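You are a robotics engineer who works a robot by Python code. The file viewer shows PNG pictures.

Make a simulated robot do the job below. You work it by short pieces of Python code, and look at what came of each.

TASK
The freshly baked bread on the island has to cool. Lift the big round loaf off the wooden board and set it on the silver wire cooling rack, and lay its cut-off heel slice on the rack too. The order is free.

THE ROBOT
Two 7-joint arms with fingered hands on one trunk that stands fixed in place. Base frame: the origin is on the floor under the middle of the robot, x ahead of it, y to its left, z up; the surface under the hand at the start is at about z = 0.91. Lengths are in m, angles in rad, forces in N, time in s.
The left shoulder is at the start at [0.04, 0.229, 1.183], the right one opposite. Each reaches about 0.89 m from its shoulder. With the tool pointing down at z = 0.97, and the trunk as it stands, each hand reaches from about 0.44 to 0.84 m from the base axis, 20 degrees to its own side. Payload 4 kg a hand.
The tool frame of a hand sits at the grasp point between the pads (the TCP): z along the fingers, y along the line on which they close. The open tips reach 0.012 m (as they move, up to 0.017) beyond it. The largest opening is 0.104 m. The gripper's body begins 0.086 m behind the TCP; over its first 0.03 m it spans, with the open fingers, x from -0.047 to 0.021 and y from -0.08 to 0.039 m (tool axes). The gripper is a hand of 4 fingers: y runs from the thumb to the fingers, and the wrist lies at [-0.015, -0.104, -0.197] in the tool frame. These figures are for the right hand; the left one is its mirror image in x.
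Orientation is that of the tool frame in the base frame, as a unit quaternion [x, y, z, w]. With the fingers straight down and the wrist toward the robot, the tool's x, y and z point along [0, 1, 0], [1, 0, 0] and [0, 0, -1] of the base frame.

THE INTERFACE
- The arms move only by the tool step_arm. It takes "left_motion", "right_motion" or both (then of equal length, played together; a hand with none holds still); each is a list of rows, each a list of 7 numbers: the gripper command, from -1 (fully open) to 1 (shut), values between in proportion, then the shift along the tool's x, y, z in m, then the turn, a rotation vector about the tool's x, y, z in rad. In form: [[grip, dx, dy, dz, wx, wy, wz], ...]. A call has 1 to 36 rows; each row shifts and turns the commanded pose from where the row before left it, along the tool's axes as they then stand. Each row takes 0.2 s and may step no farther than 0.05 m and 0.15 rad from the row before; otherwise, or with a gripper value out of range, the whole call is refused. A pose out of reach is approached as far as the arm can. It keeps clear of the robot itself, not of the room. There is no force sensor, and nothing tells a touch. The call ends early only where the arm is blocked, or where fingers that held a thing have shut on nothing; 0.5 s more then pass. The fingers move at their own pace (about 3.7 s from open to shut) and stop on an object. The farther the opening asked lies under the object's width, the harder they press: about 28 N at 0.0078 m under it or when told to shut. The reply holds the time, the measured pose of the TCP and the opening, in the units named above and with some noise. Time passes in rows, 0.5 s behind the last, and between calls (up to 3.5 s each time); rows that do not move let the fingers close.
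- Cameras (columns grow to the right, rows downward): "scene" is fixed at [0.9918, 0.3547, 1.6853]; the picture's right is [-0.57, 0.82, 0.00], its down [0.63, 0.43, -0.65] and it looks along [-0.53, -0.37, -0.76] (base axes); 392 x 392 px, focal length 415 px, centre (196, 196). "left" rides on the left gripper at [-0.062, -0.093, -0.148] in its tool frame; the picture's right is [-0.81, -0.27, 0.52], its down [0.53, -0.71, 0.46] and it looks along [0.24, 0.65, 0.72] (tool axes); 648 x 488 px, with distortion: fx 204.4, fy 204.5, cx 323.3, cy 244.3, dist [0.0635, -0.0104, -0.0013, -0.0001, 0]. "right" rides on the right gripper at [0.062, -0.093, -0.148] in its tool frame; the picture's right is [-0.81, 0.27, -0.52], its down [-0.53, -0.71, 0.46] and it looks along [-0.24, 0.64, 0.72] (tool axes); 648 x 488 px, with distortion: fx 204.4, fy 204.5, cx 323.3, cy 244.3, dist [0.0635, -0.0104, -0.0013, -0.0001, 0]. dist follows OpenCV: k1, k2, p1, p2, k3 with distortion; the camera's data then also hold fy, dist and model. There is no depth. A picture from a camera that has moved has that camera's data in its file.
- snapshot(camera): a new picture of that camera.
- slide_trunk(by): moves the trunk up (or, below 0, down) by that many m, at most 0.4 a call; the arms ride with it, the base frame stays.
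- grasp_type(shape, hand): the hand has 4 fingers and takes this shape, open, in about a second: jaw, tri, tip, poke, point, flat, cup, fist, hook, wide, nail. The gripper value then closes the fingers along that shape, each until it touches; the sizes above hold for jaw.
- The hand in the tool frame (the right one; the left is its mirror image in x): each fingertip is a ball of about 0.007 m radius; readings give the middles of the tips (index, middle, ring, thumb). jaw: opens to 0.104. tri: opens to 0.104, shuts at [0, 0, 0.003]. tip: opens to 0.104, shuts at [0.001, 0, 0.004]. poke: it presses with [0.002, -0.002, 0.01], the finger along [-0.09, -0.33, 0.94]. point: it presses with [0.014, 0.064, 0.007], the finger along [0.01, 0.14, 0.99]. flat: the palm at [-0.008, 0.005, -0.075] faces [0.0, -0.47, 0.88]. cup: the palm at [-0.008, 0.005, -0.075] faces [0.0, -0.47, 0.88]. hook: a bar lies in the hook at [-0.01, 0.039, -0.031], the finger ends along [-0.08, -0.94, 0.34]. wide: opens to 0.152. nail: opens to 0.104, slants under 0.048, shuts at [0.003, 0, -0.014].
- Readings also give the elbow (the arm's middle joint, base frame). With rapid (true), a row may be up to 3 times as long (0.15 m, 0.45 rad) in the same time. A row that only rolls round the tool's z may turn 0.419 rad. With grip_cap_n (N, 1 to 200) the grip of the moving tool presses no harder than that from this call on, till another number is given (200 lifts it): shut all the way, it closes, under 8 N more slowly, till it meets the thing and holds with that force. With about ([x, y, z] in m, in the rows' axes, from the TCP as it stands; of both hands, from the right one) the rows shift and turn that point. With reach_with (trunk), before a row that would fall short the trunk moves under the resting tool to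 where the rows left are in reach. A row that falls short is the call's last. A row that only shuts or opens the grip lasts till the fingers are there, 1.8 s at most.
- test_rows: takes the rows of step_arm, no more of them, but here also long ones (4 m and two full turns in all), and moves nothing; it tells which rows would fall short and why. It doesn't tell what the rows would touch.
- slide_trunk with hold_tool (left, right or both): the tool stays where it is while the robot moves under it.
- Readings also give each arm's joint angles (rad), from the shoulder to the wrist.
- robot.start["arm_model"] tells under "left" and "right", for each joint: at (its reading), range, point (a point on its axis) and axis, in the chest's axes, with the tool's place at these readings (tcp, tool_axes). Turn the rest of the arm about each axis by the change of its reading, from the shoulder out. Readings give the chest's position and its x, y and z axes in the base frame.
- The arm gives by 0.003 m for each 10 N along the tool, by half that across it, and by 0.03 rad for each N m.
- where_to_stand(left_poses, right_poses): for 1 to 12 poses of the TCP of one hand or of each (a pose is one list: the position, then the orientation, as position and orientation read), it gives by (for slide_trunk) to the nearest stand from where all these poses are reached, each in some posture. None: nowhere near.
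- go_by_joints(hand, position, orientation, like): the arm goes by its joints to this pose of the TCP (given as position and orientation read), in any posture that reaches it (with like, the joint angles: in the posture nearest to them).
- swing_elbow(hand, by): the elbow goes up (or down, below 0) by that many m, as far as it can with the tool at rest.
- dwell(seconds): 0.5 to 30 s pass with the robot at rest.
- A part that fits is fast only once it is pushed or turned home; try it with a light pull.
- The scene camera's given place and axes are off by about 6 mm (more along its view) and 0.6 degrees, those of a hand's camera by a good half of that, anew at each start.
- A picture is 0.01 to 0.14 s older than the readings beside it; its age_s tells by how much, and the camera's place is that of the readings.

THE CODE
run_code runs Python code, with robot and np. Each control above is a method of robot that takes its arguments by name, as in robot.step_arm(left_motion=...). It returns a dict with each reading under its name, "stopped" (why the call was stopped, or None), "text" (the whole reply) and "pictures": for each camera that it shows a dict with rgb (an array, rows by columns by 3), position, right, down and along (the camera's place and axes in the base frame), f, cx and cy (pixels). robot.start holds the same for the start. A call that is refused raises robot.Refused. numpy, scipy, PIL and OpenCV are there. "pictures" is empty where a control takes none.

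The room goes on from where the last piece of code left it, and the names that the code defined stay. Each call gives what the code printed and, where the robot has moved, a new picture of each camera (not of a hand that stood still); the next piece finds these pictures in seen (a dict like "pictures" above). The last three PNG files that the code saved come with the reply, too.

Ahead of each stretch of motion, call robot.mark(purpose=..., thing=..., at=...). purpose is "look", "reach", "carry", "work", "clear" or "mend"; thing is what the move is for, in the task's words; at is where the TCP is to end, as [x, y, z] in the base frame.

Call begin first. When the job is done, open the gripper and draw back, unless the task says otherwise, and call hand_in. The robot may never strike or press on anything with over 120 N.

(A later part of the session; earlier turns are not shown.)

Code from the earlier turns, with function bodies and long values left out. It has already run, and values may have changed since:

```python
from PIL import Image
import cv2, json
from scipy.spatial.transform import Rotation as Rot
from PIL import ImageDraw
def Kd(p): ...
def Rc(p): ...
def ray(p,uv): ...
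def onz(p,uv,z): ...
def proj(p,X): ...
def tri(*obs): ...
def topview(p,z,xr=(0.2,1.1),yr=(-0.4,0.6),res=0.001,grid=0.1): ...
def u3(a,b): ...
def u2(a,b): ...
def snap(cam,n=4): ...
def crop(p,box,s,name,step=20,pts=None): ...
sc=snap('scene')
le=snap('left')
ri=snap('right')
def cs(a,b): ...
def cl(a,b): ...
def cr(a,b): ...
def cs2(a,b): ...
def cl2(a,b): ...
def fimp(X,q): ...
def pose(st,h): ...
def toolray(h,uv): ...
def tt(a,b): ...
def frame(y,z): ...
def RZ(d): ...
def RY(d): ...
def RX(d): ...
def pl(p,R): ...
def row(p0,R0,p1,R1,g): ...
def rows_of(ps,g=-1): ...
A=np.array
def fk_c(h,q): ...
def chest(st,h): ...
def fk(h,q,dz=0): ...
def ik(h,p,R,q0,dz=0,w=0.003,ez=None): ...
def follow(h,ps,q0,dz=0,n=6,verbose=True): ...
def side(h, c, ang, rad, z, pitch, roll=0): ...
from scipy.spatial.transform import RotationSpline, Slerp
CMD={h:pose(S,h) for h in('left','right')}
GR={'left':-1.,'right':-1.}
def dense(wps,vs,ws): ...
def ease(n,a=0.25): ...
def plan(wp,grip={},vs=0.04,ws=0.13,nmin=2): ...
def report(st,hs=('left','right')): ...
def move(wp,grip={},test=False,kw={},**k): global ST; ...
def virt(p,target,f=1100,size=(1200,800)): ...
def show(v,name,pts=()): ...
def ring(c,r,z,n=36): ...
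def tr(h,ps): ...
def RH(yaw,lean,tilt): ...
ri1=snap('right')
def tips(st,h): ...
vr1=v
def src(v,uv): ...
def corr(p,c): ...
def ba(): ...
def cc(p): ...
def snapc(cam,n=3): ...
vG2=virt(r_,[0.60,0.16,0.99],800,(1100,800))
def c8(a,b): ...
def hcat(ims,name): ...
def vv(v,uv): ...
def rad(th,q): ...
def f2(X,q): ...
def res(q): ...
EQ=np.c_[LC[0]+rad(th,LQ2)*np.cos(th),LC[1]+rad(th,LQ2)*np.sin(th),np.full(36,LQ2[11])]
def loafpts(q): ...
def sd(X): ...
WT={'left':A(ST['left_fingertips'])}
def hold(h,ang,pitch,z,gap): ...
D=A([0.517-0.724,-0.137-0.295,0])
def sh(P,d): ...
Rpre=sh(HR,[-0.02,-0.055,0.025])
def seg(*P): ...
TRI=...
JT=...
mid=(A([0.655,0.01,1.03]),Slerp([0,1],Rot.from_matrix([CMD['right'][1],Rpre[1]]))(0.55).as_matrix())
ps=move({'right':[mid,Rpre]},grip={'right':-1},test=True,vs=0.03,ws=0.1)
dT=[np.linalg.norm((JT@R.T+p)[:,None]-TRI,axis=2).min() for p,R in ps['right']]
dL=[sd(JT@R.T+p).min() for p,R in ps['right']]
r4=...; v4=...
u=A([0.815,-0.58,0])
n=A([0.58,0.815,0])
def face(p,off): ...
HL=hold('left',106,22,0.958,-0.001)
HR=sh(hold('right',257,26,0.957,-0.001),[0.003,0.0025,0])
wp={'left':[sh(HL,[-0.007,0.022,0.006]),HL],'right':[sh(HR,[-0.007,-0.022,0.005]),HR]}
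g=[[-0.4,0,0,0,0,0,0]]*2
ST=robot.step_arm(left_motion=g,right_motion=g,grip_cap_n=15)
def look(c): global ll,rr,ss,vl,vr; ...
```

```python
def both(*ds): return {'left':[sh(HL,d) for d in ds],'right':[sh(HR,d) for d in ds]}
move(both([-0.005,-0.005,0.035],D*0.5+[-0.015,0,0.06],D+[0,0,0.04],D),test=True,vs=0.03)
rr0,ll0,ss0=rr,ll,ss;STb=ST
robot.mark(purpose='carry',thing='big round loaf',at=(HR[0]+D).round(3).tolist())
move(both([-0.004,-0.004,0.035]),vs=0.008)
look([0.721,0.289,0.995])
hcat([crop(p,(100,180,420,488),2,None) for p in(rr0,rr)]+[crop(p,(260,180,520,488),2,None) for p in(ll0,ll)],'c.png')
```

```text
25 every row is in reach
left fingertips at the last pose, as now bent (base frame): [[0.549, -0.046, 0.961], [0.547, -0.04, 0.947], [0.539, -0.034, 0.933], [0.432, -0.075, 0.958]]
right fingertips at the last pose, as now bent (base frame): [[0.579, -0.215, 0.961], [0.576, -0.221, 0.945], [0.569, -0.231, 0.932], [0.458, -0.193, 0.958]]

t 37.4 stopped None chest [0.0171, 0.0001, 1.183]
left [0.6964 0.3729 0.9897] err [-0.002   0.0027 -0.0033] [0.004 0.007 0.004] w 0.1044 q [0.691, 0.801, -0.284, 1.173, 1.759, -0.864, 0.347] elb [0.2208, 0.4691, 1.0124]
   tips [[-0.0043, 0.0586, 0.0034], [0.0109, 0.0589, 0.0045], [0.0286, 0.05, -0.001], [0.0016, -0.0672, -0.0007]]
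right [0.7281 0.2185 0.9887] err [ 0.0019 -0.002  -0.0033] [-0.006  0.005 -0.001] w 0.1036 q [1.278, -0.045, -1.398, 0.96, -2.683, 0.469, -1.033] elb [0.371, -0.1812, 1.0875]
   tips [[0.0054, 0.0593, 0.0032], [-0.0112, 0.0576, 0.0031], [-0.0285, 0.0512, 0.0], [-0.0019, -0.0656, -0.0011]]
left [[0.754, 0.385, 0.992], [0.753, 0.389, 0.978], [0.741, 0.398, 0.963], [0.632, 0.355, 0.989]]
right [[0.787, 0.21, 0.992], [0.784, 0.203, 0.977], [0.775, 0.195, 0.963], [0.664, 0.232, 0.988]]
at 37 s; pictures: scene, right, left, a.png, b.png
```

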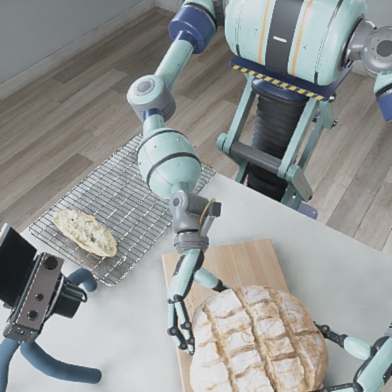

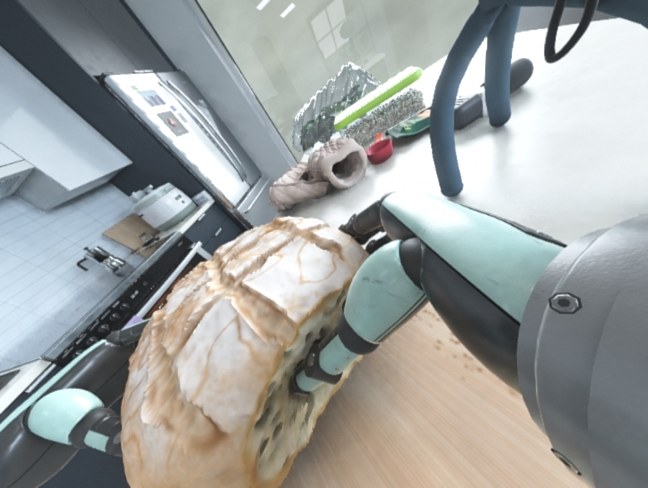

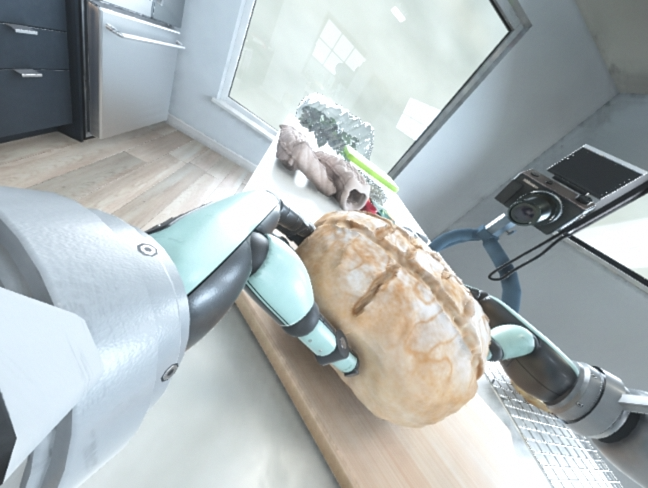

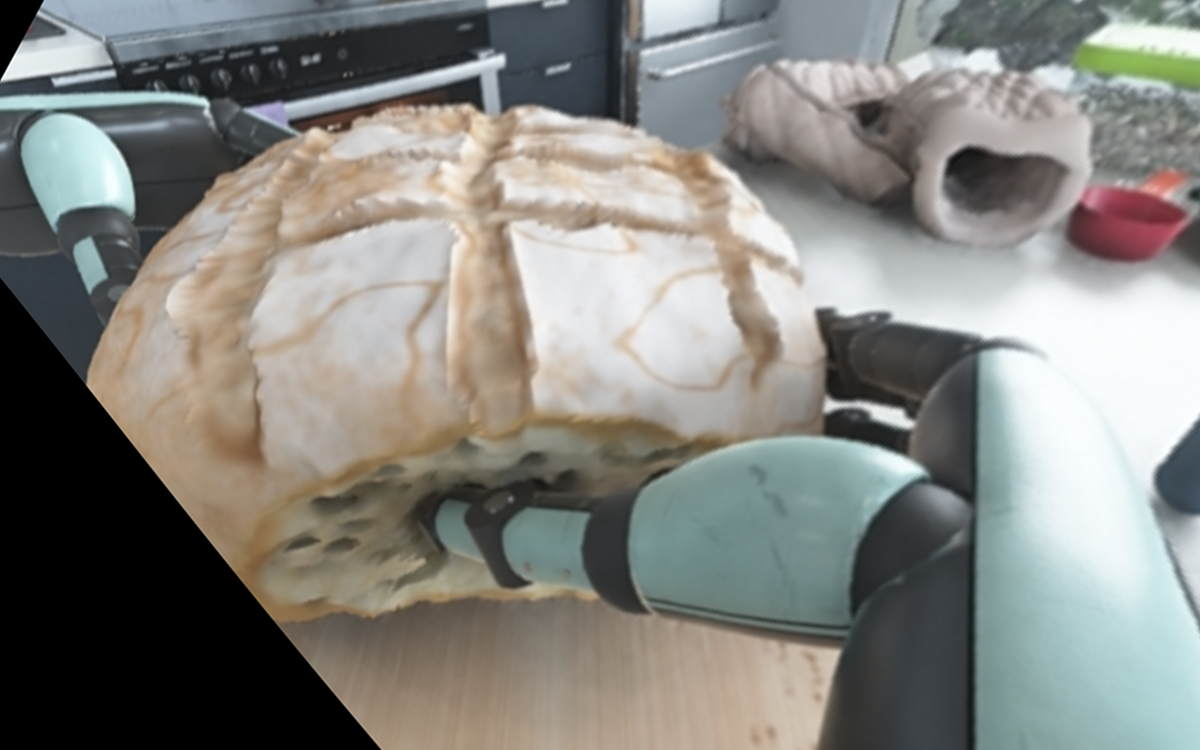

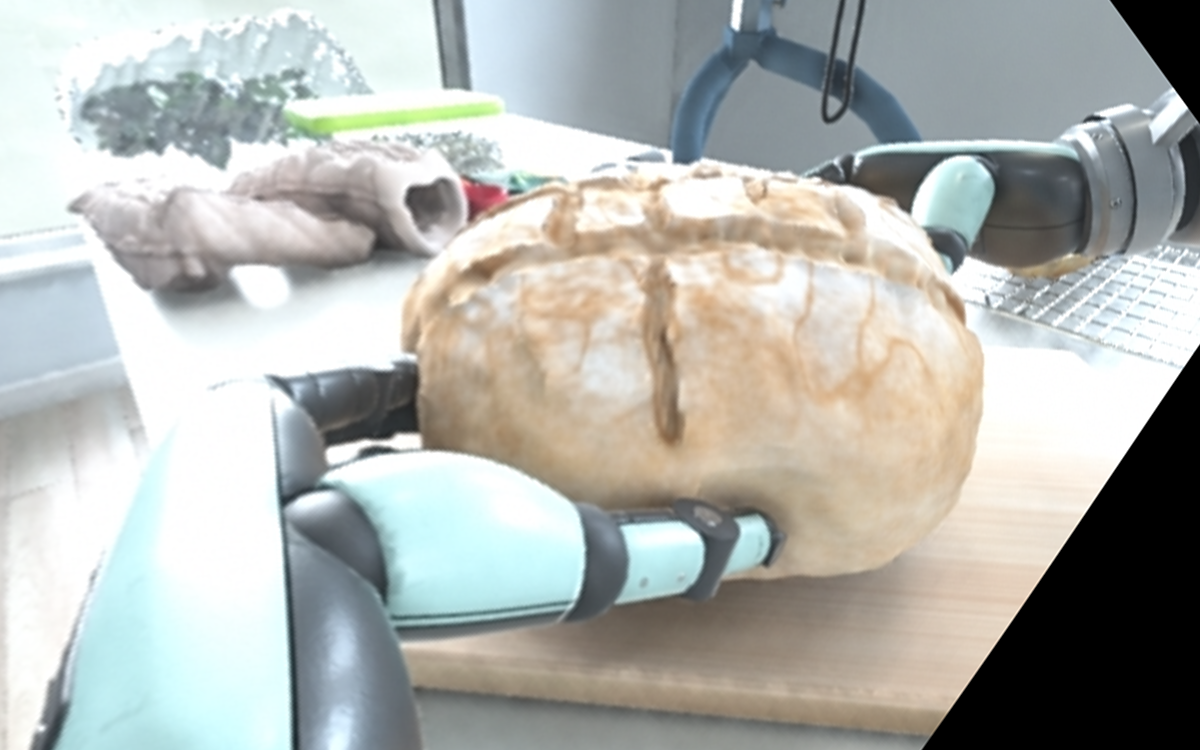

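```python
D=A([-0.209,-0.431,0])
wp=both(D*0.45+[-0.025,0,0.062],D+[0,0,0.04])
rows,_=plan(wp,vs=0.022);t=robot.test_rows(left_motion=rows['left'],right_motion=rows['right'])['text'];print(len(rows['left']),t[:200])
if t.startswith('every row'):
    move(wp,vs=0.022)
    look([0.517,-0.137,0.995])
    topview(ss,0.99,(0.3,0.8),(-0.35,0.1),0.0006,0.05).save('c.png')
```

```text
29 every row is in reach
left fingertips at the last pose, as now bent (base frame): [[0.549, -0.044, 1.0], [0.546, -0.04, 0.986], [0.536, -0.033, 0.972], [0.427, -0.073, 0.996]]
right fingertips at the 

t 43.5 stopped None chest [0.017, -0.0014, 1.1832]
left [ 0.4918 -0.0539  0.9967] err [-0.0016  0.0029 -0.0013] [0.002 0.007 0.007] w 0.1044 q [0.339, 0.271, -0.677, 2.267, 0.127, -1.087, 1.669] elb [0.1731, 0.3012, 0.8728]
   tips [[-0.0043, 0.0586, 0.0034], [0.0109, 0.0589, 0.0045], [0.0286, 0.05, -0.001], [0.0016, -0.0672, -0.0007]]
right [ 0.5191 -0.2088  0.9948] err [-0.0021 -0.0023 -0.0022] [-0.006  0.002 -0.003] w 0.1035 q [1.058, 1.384, -1.367, 2.161, -2.557, 0.215, -1.086] elb [0.1244, -0.564, 1.1431]
   tips [[0.0054, 0.0593, 0.0032], [-0.0112, 0.0576, 0.0031], [-0.0285, 0.0512, 0.0], [-0.0019, -0.0656, -0.0011]]
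left [[0.549, -0.042, 0.999], [0.548, -0.037, 0.985], [0.536, -0.029, 0.97], [0.427, -0.072, 0.996]]
right [[0.578, -0.217, 0.998], [0.575, -0.224, 0.983], [0.566, -0.233, 0.969], [0.455, -0.196, 0.994]]
at 44 s; pictures: scene, right, left, a.png, b.png, c.png
```

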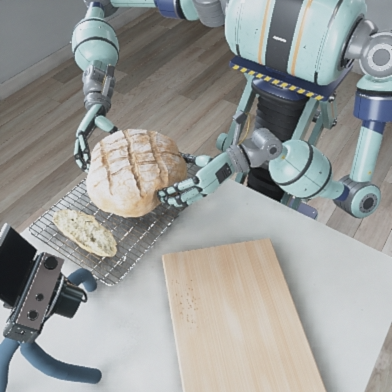

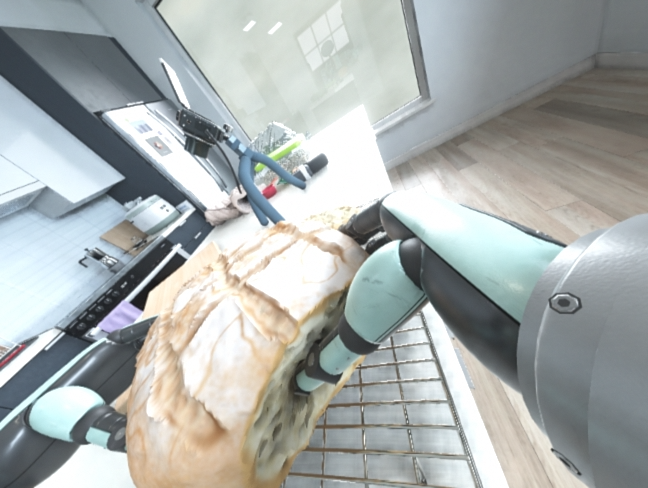

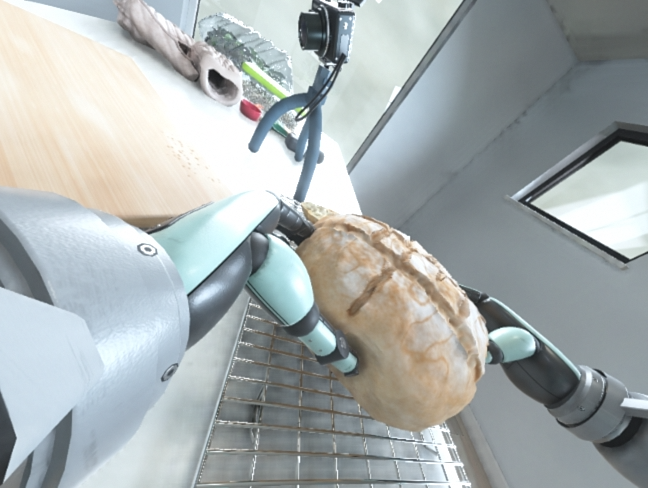

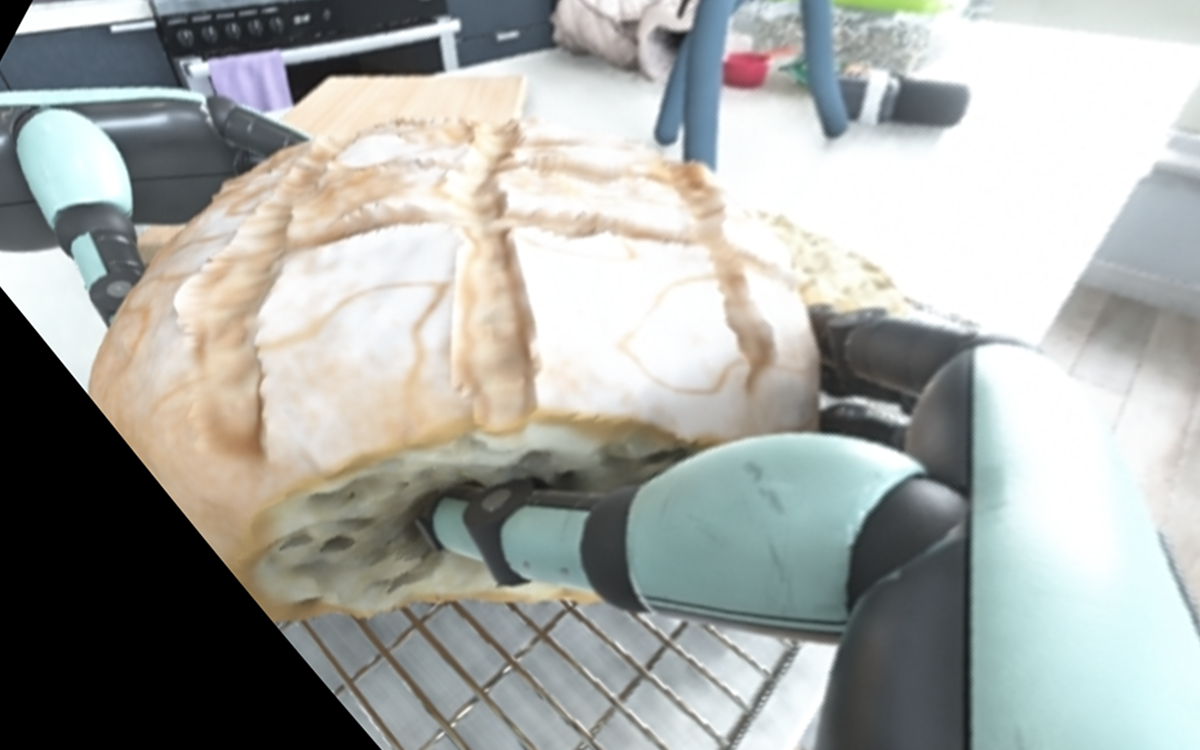

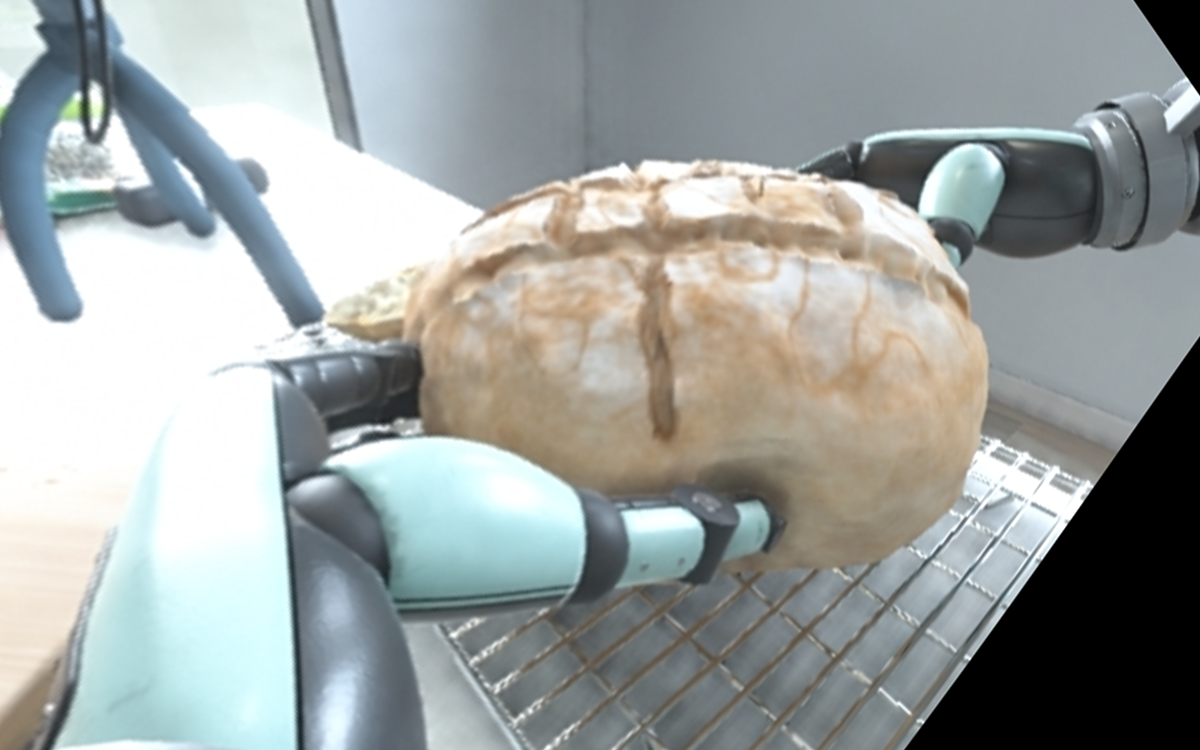

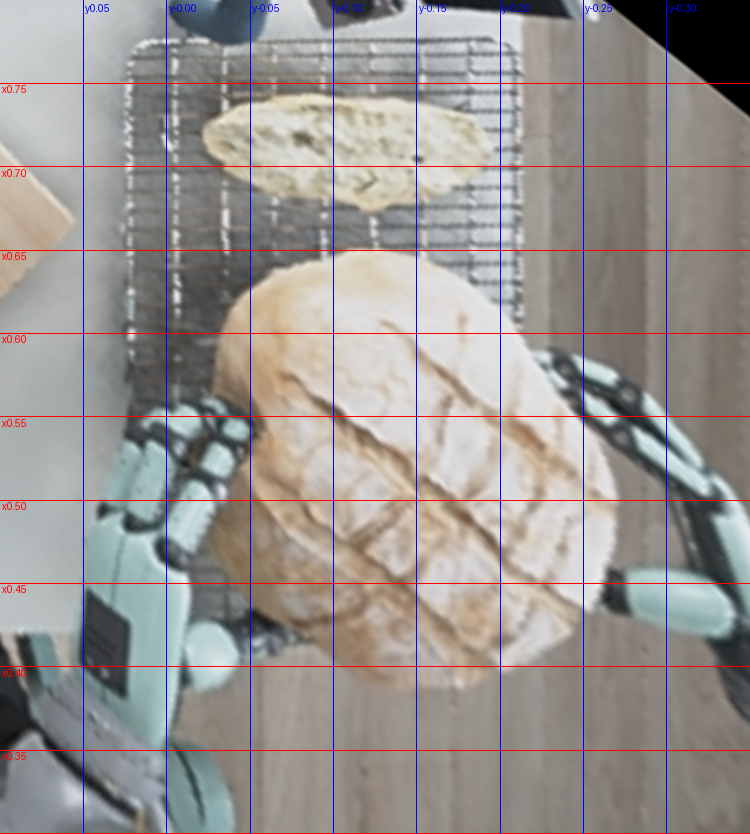

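```python
DF=D+[-0.006,0.001,0.003]
robot.mark(purpose='carry',thing='big round loaf',at=(HR[0]+DF).round(3).tolist())
move(both(DF+[0,0,0.018],DF),vs=0.007)
look([0.511,-0.137,0.96])
```

```text
t 45.6 stopped None chest [0.0163, -0.0004, 1.1825]
left [ 0.4845 -0.0521  0.9631] err [-0.0029  0.0037  0.0021] [-0.001 -0.007  0.006] w 0.1044 q [0.251, 0.291, -0.684, 2.236, 0.08, -0.969, 1.656] elb [0.1435, 0.3121, 0.8638]
   tips [[-0.0062, 0.0584, 0.0034], [0.0104, 0.0587, 0.0034], [0.0271, 0.05, -0.0001], [-0.0008, -0.0654, -0.0013]]
right [ 0.5133 -0.2076  0.9623] err [-0.0019 -0.0021  0.0023] [-0.003 -0.004  0.   ] w 0.1036 q [0.719, 1.344, -1.094, 2.133, -2.676, 0.192, -1.072] elb [0.1172, -0.5607, 1.1113]
   tips [[0.0067, 0.0592, 0.0032], [-0.0105, 0.0571, 0.003], [-0.0285, 0.0512, 0.0], [0.0009, -0.066, -0.0005]]
left [[0.542, -0.041, 0.968], [0.541, -0.035, 0.953], [0.53, -0.028, 0.938], [0.421, -0.07, 0.964]]
right [[0.572, -0.215, 0.967], [0.569, -0.222, 0.952], [0.56, -0.231, 0.937], [0.449, -0.193, 0.963]]
at 46 s; pictures: scene, right, left, a.png, b.png
```

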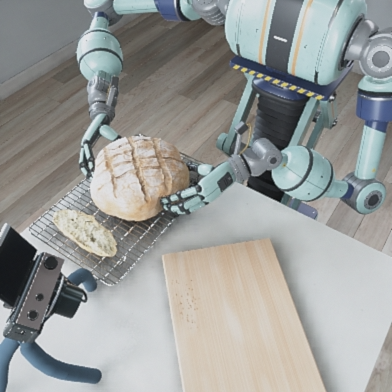

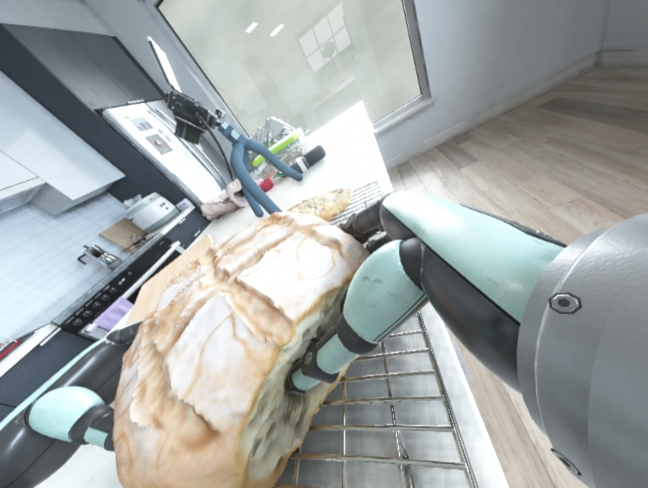

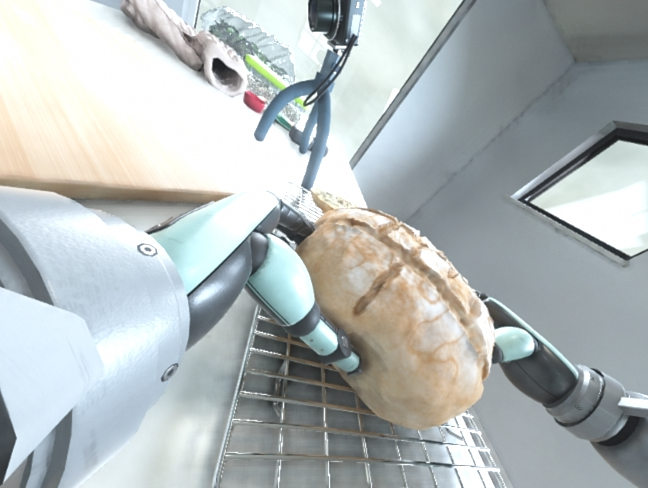

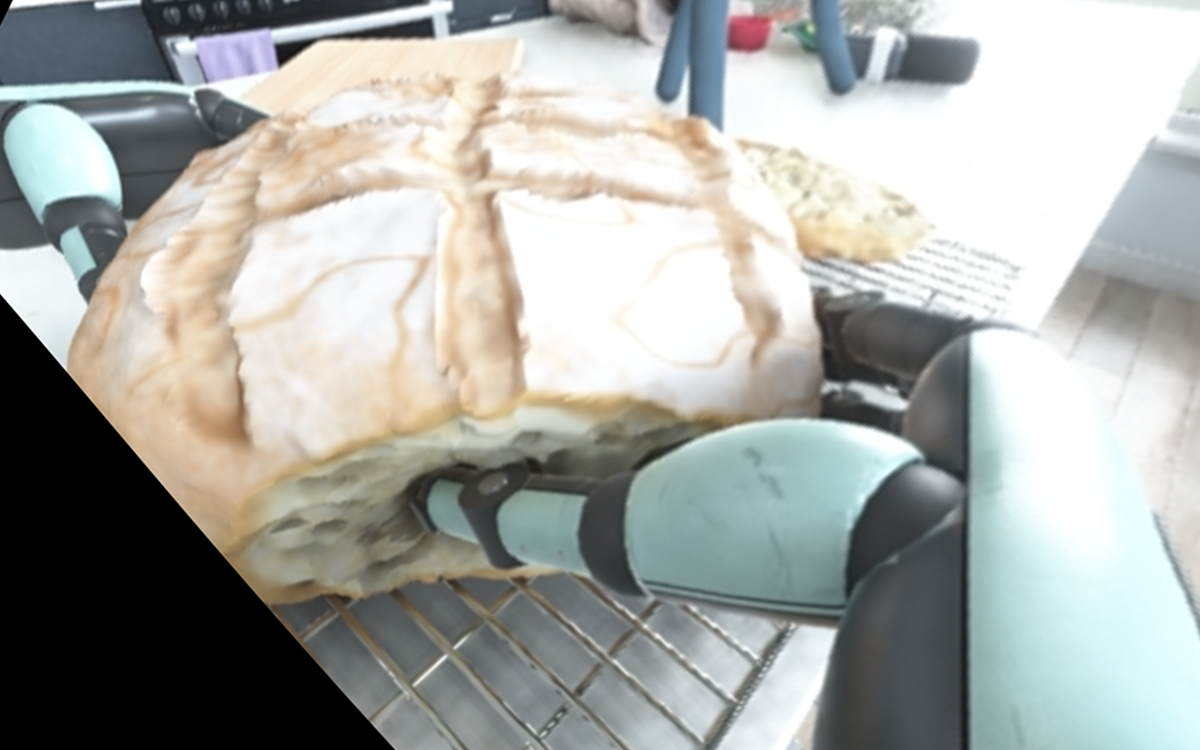

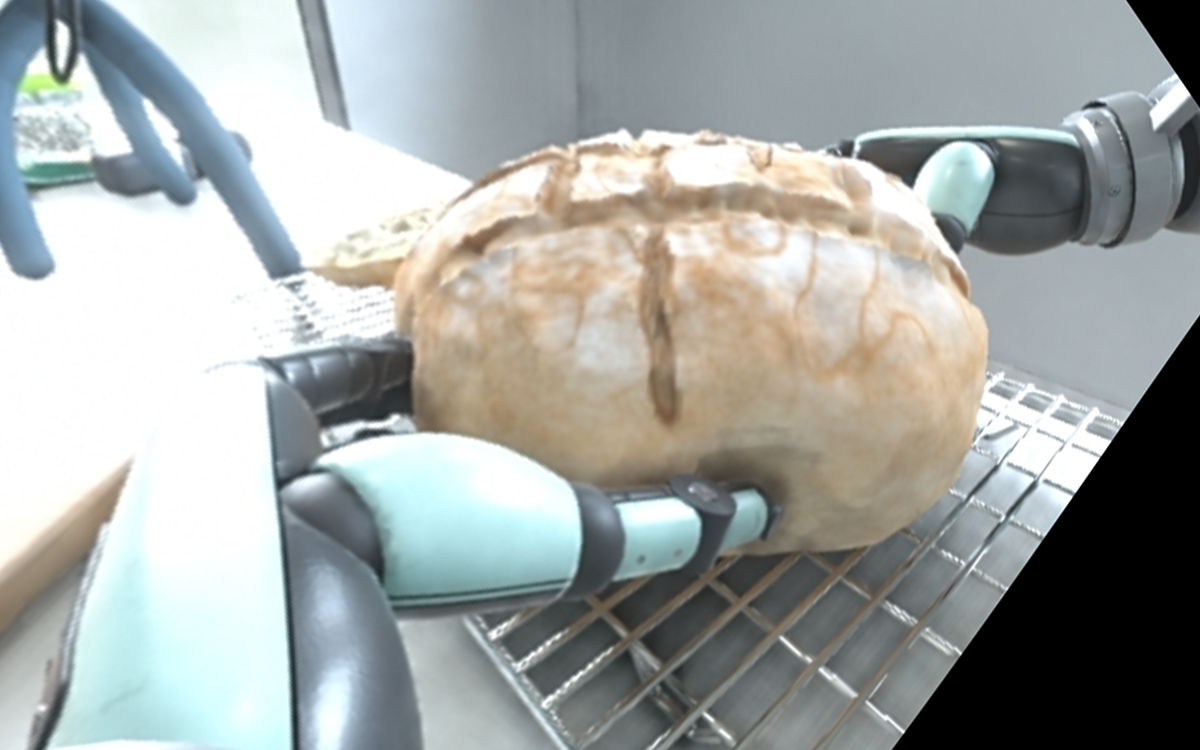

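```python
L0,R0=CMD['left'],CMD['right']
wp={'left':[sh(L0,[-0.01,0.04,0.018]),sh(L0,[-0.01,0.17,0.13])],'right':[sh(R0,[-0.008,-0.04,0.018]),sh(R0,[0.0,-0.12,0.13])]}
rows,ps=plan(wp,{'left':-1,'right':-1},vs=0.024)
g=[[-1,0,0,0,0,0,0]]
t=robot.test_rows(left_motion=g+rows['left'],right_motion=g+rows['right'])['text'];print(t[:300])
if t.startswith('every row'):
    robot.mark(purpose='clear',thing='big round loaf',at=wp['right'][-1][0].round(3).tolist())
    ST=robot.step_arm(left_motion=g+rows['left'],right_motion=g+rows['right'])
    for h in wp: CMD[h]=wp[h][-1];GR[h]=-1
    report(ST);look([0.54,-0.137,0.96])
    hcat([topview(cc(sc),0.923,(0.3,0.95),(-0.35,0.3),0.001,0.05),topview(ss,0.923,(0.3,0.95),(-0.35,0.3),0.001,0.05),topview(ss,0.965,(0.3,0.95),(-0.35,0.05),0.001,0.05)],'c.png')
```

```text
every row is in reach
left fingertips at the last pose, as now bent (base frame): [[0.533, 0.126, 1.095], [0.53, 0.132, 1.079], [0.52, 0.138, 1.066], [0.411, 0.097, 1.092]]
right fingertips at the last pose, as now bent (base frame): [[0.572, -0.333, 1.095], [0.568, -0.34, 1.08], [0.56, -0.349, 1.06
t 50.0 stopped None chest [0.0167, -0.0004, 1.1824]
left [0.4744 0.1157 1.0913] err [-0.003   0.0015  0.0003] [-0.     0.003  0.001] w 0.1517 q [0.375, 0.815, -0.26, 2.491, 0.752, -1.047, 1.733] elb [0.1574, 0.4734, 0.9708]
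   tips [[-0.0058, 0.0823, -0.0146], [0.0108, 0.0827, -0.0127], [0.0267, 0.0823, -0.017], [-0.0001, -0.0832, -0.0159]]
right [ 0.5127 -0.3252  1.0901] err [-0.0025  0.0003  0.0001] [ 0.001 -0.001  0.001] w 0.1517 q [1.463, 1.623, -1.51, 2.019, -0.935, 0.386, -2.567] elb [0.0525, -0.5746, 1.1867]
   tips [[0.0066, 0.0832, -0.015], [-0.0109, 0.0835, -0.0127], [-0.0283, 0.0829, -0.0166], [0.0004, -0.0846, -0.0166]]
left [[0.55, 0.149, 1.102], [0.549, 0.154, 1.086], [0.546, 0.163, 1.073], [0.39, 0.107, 1.098]]
right [[0.591, -0.354, 1.103], [0.59, -0.36, 1.086], [0.587, -0.37, 1.072], [0.427, -0.321, 1.098]]
at 50 s; pictures: scene, right, left, a.png, b.png, c.png
```

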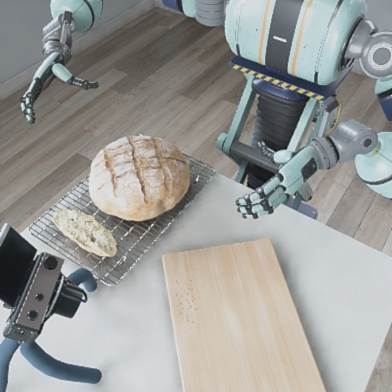

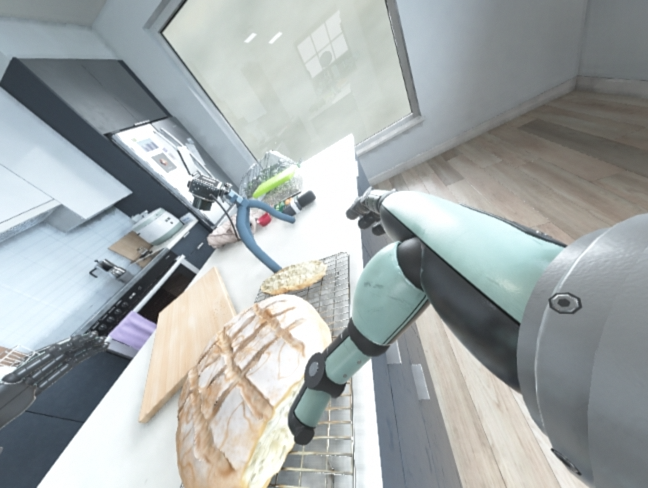

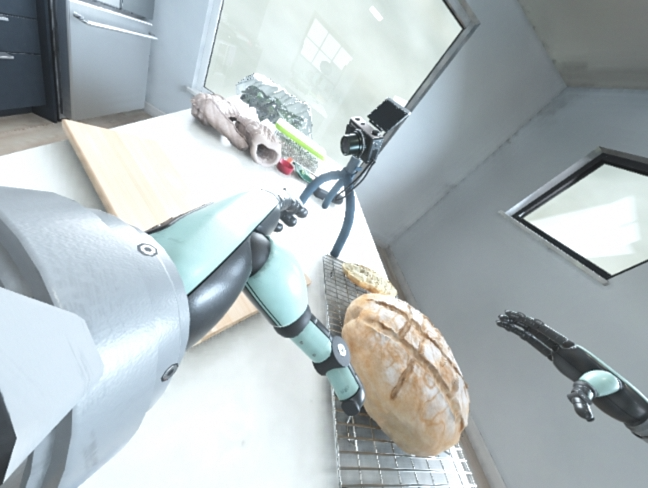

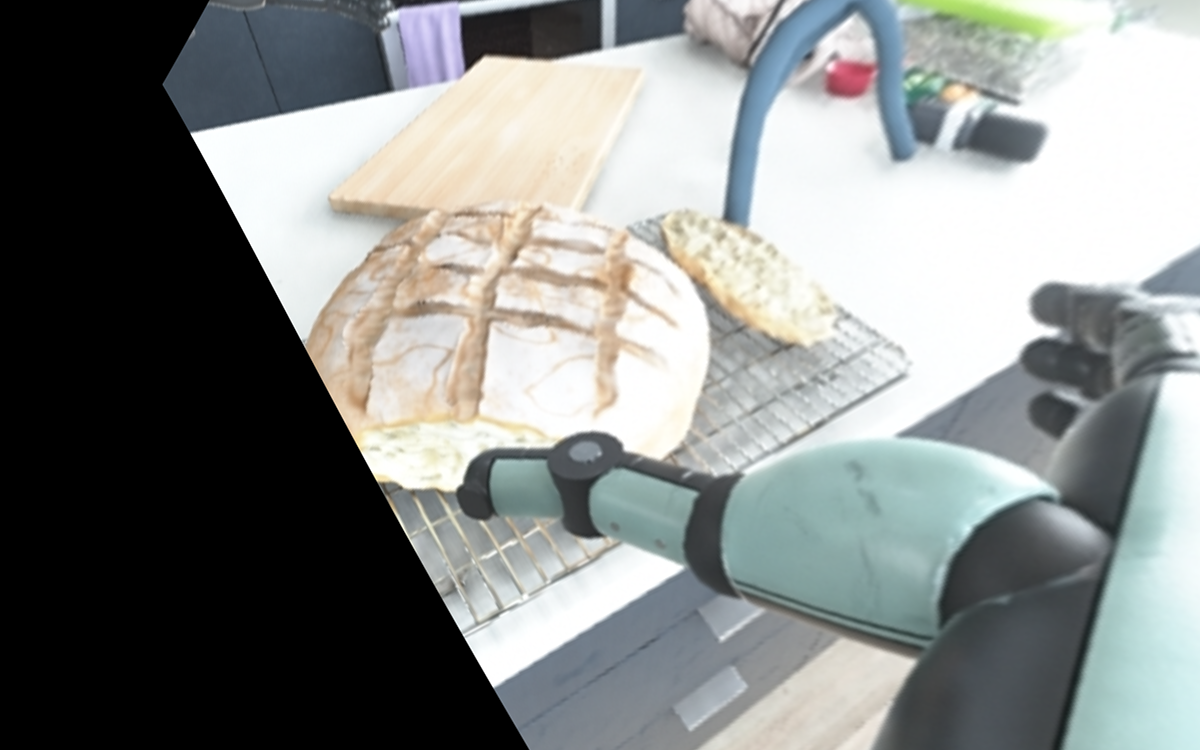

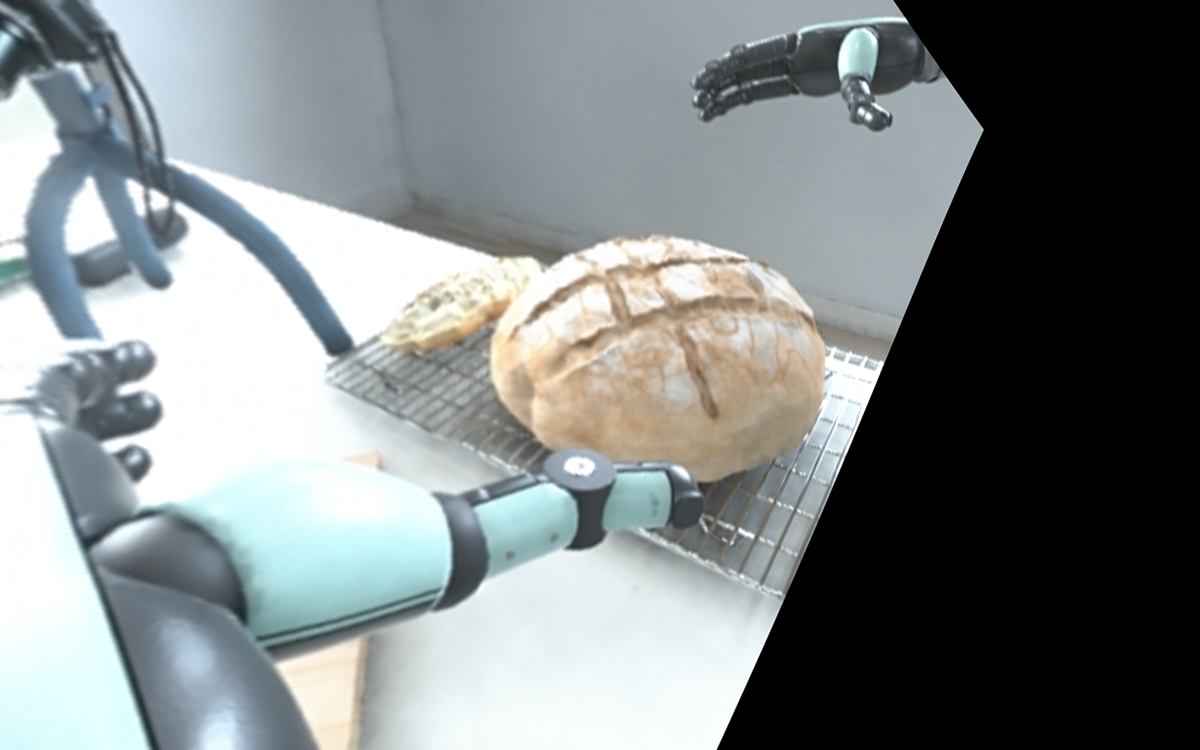

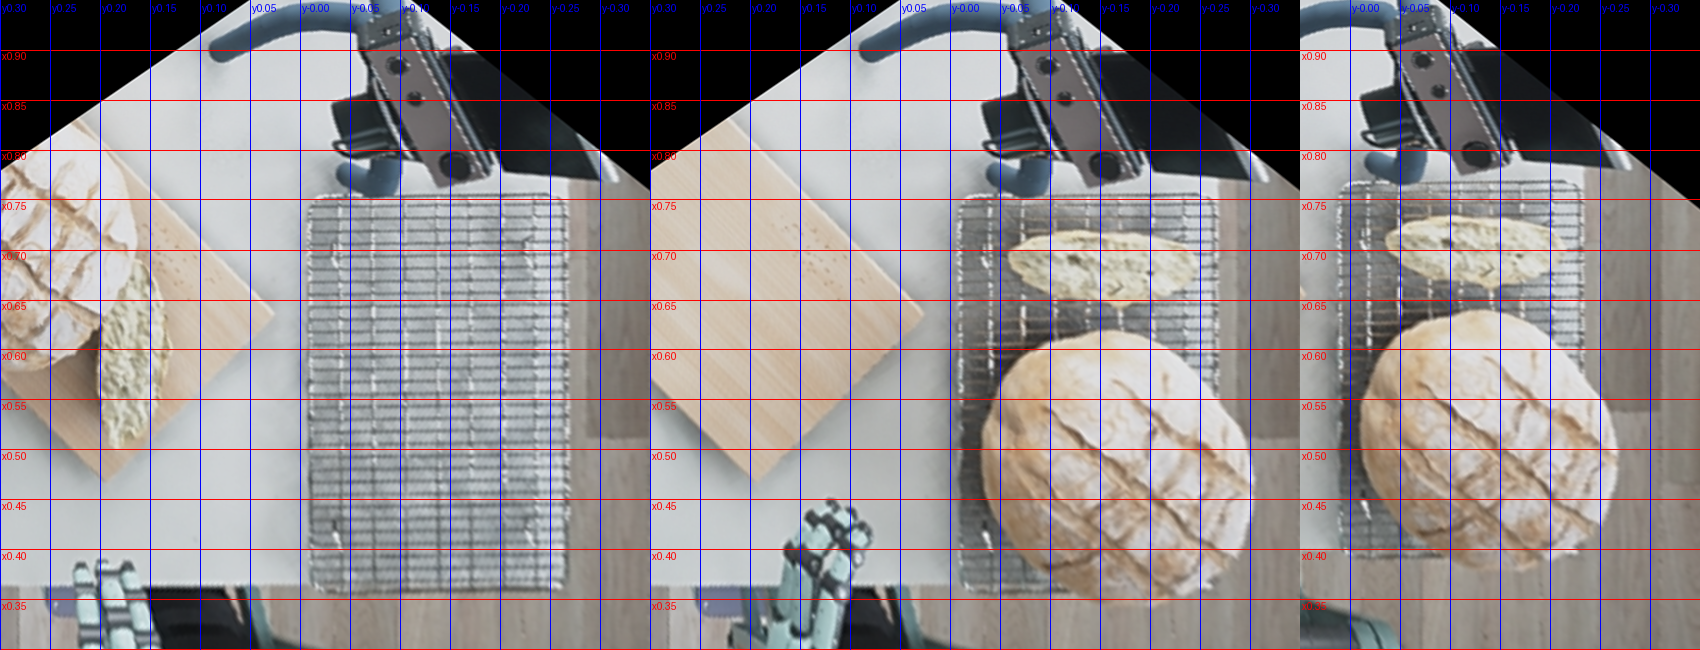

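```python
s9=snapc('scene',5);l9=snapc('left',5)
print(np.abs(s9['rgb'].astype(float)-ss['rgb'])[130:290,25:220].mean())
crop(s9,(20,120,225,295),6,'a.png',50)
show(virt(l9,[0.52,-0.1,0.96],1400,(1100,750)),'b.png')
```

```text
0.43754273504273505
at 50 s; pictures: a.png, b.png
```

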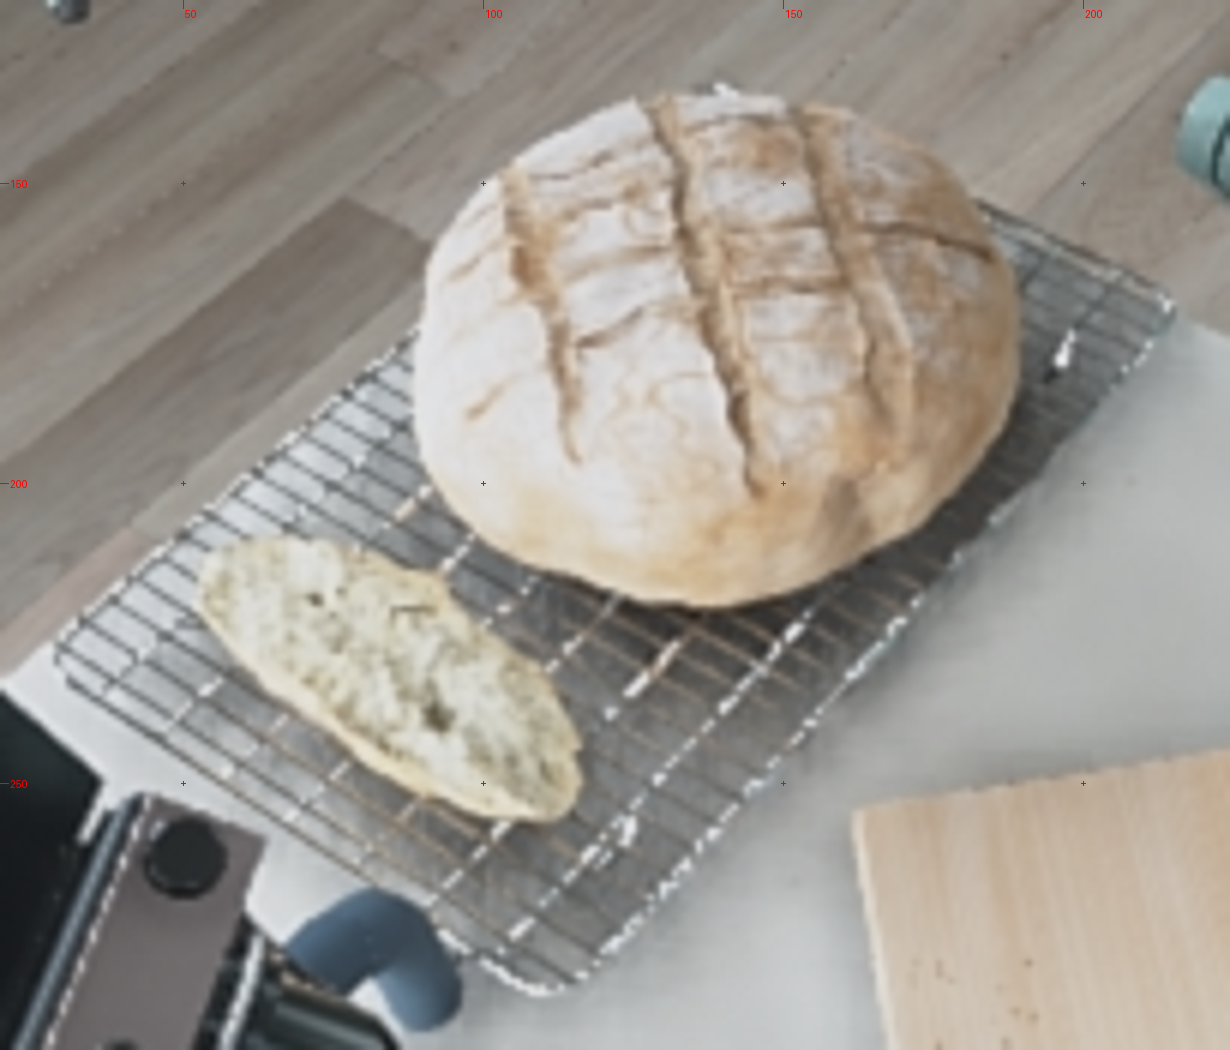

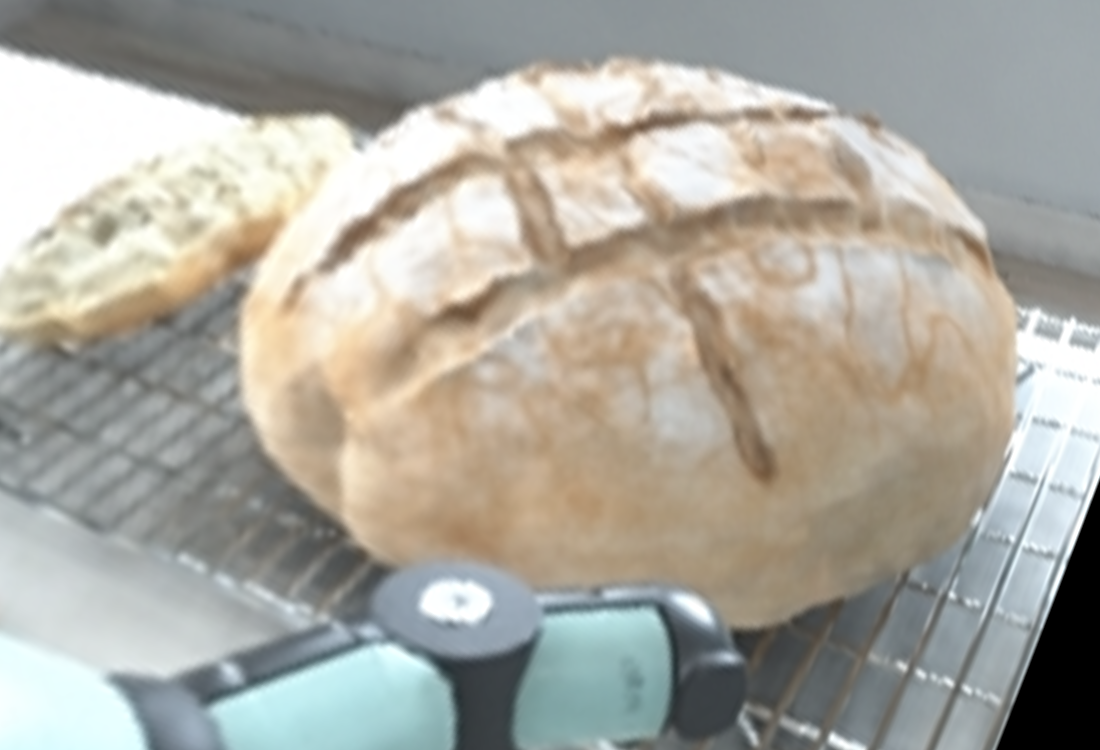

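```python
ST=robot.dwell(seconds=4)
s9=snapc('scene',5);l9=snapc('left',5)
crop(s9,(20,120,225,295),6,'a.png',50)
show(virt(l9,[0.52,-0.1,0.96],1400,(1100,750)),'b.png')
```

```text
at 54 s; pictures: scene, a.png, b.png
```

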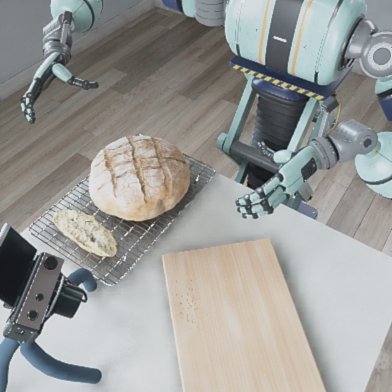

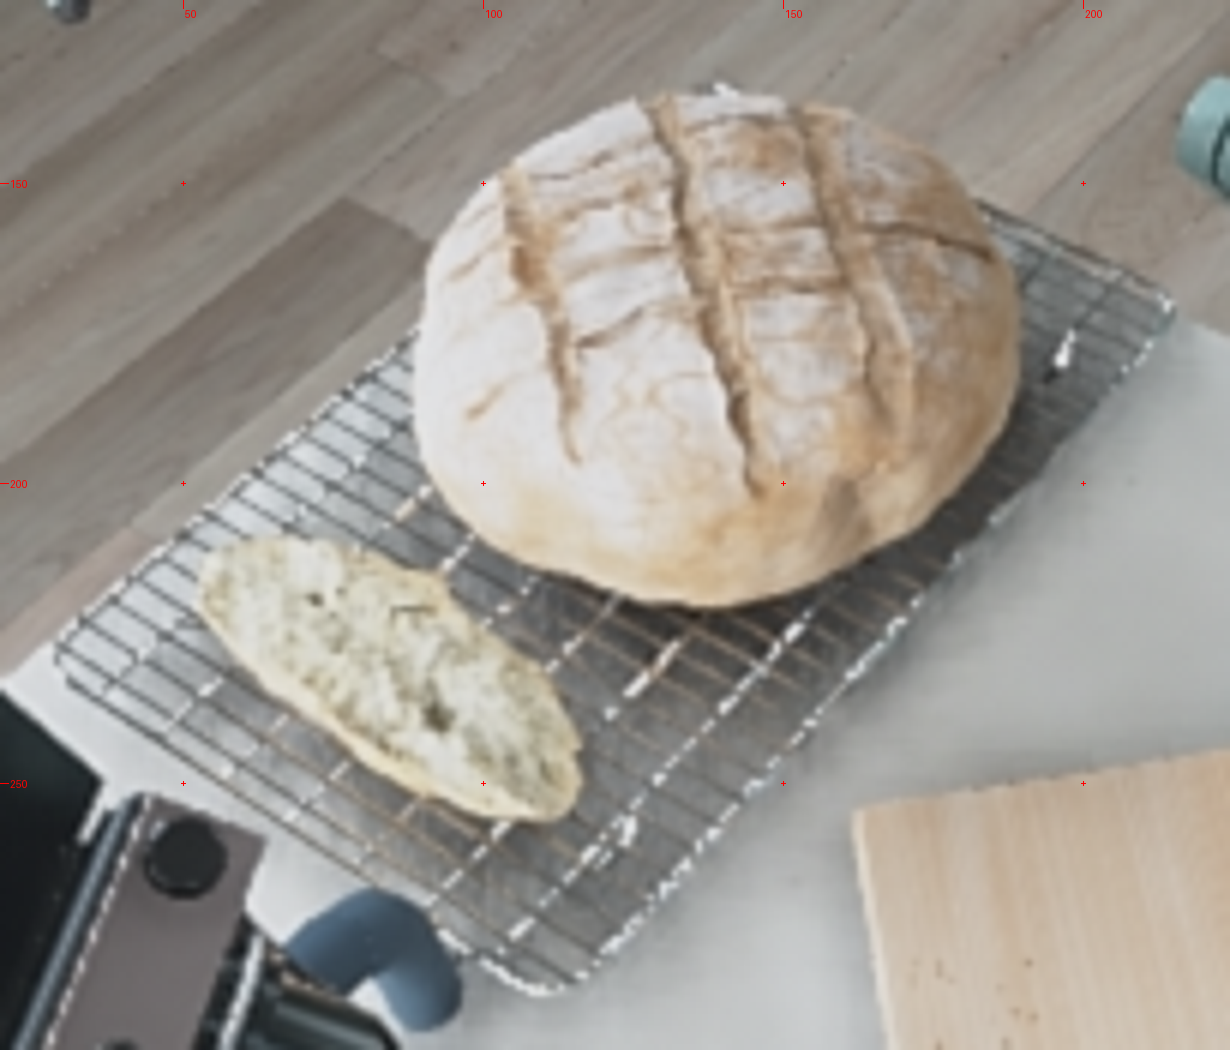

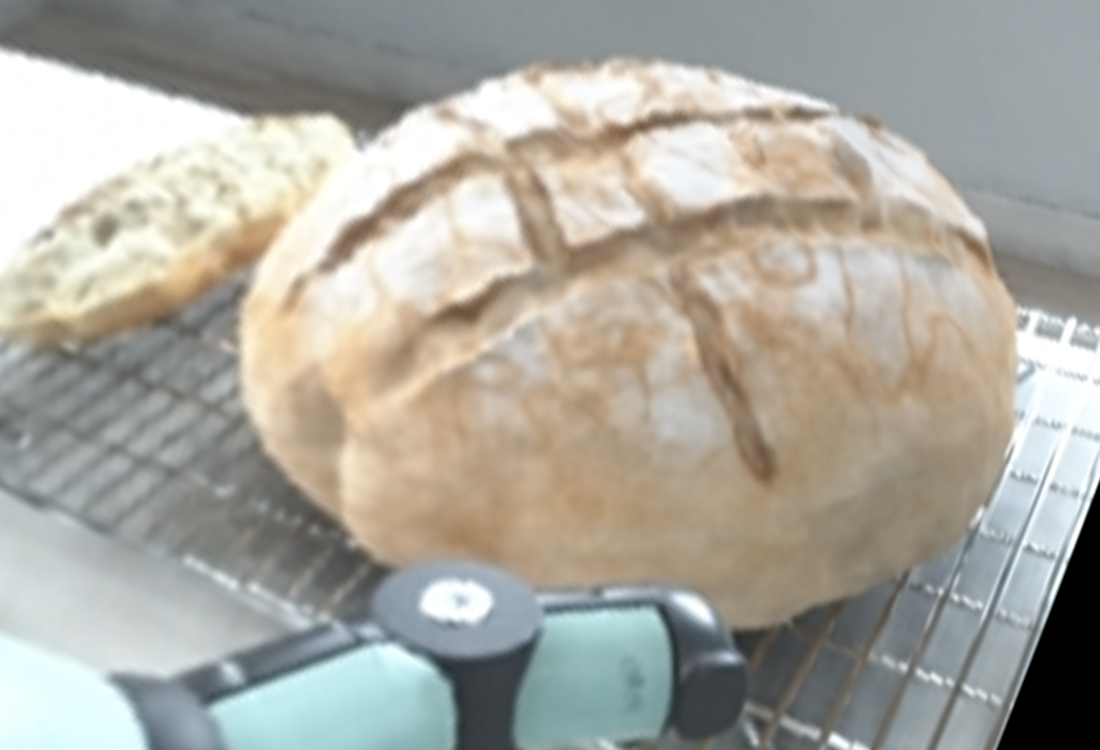

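Request:
hand_in()

```text
Handed in.
```

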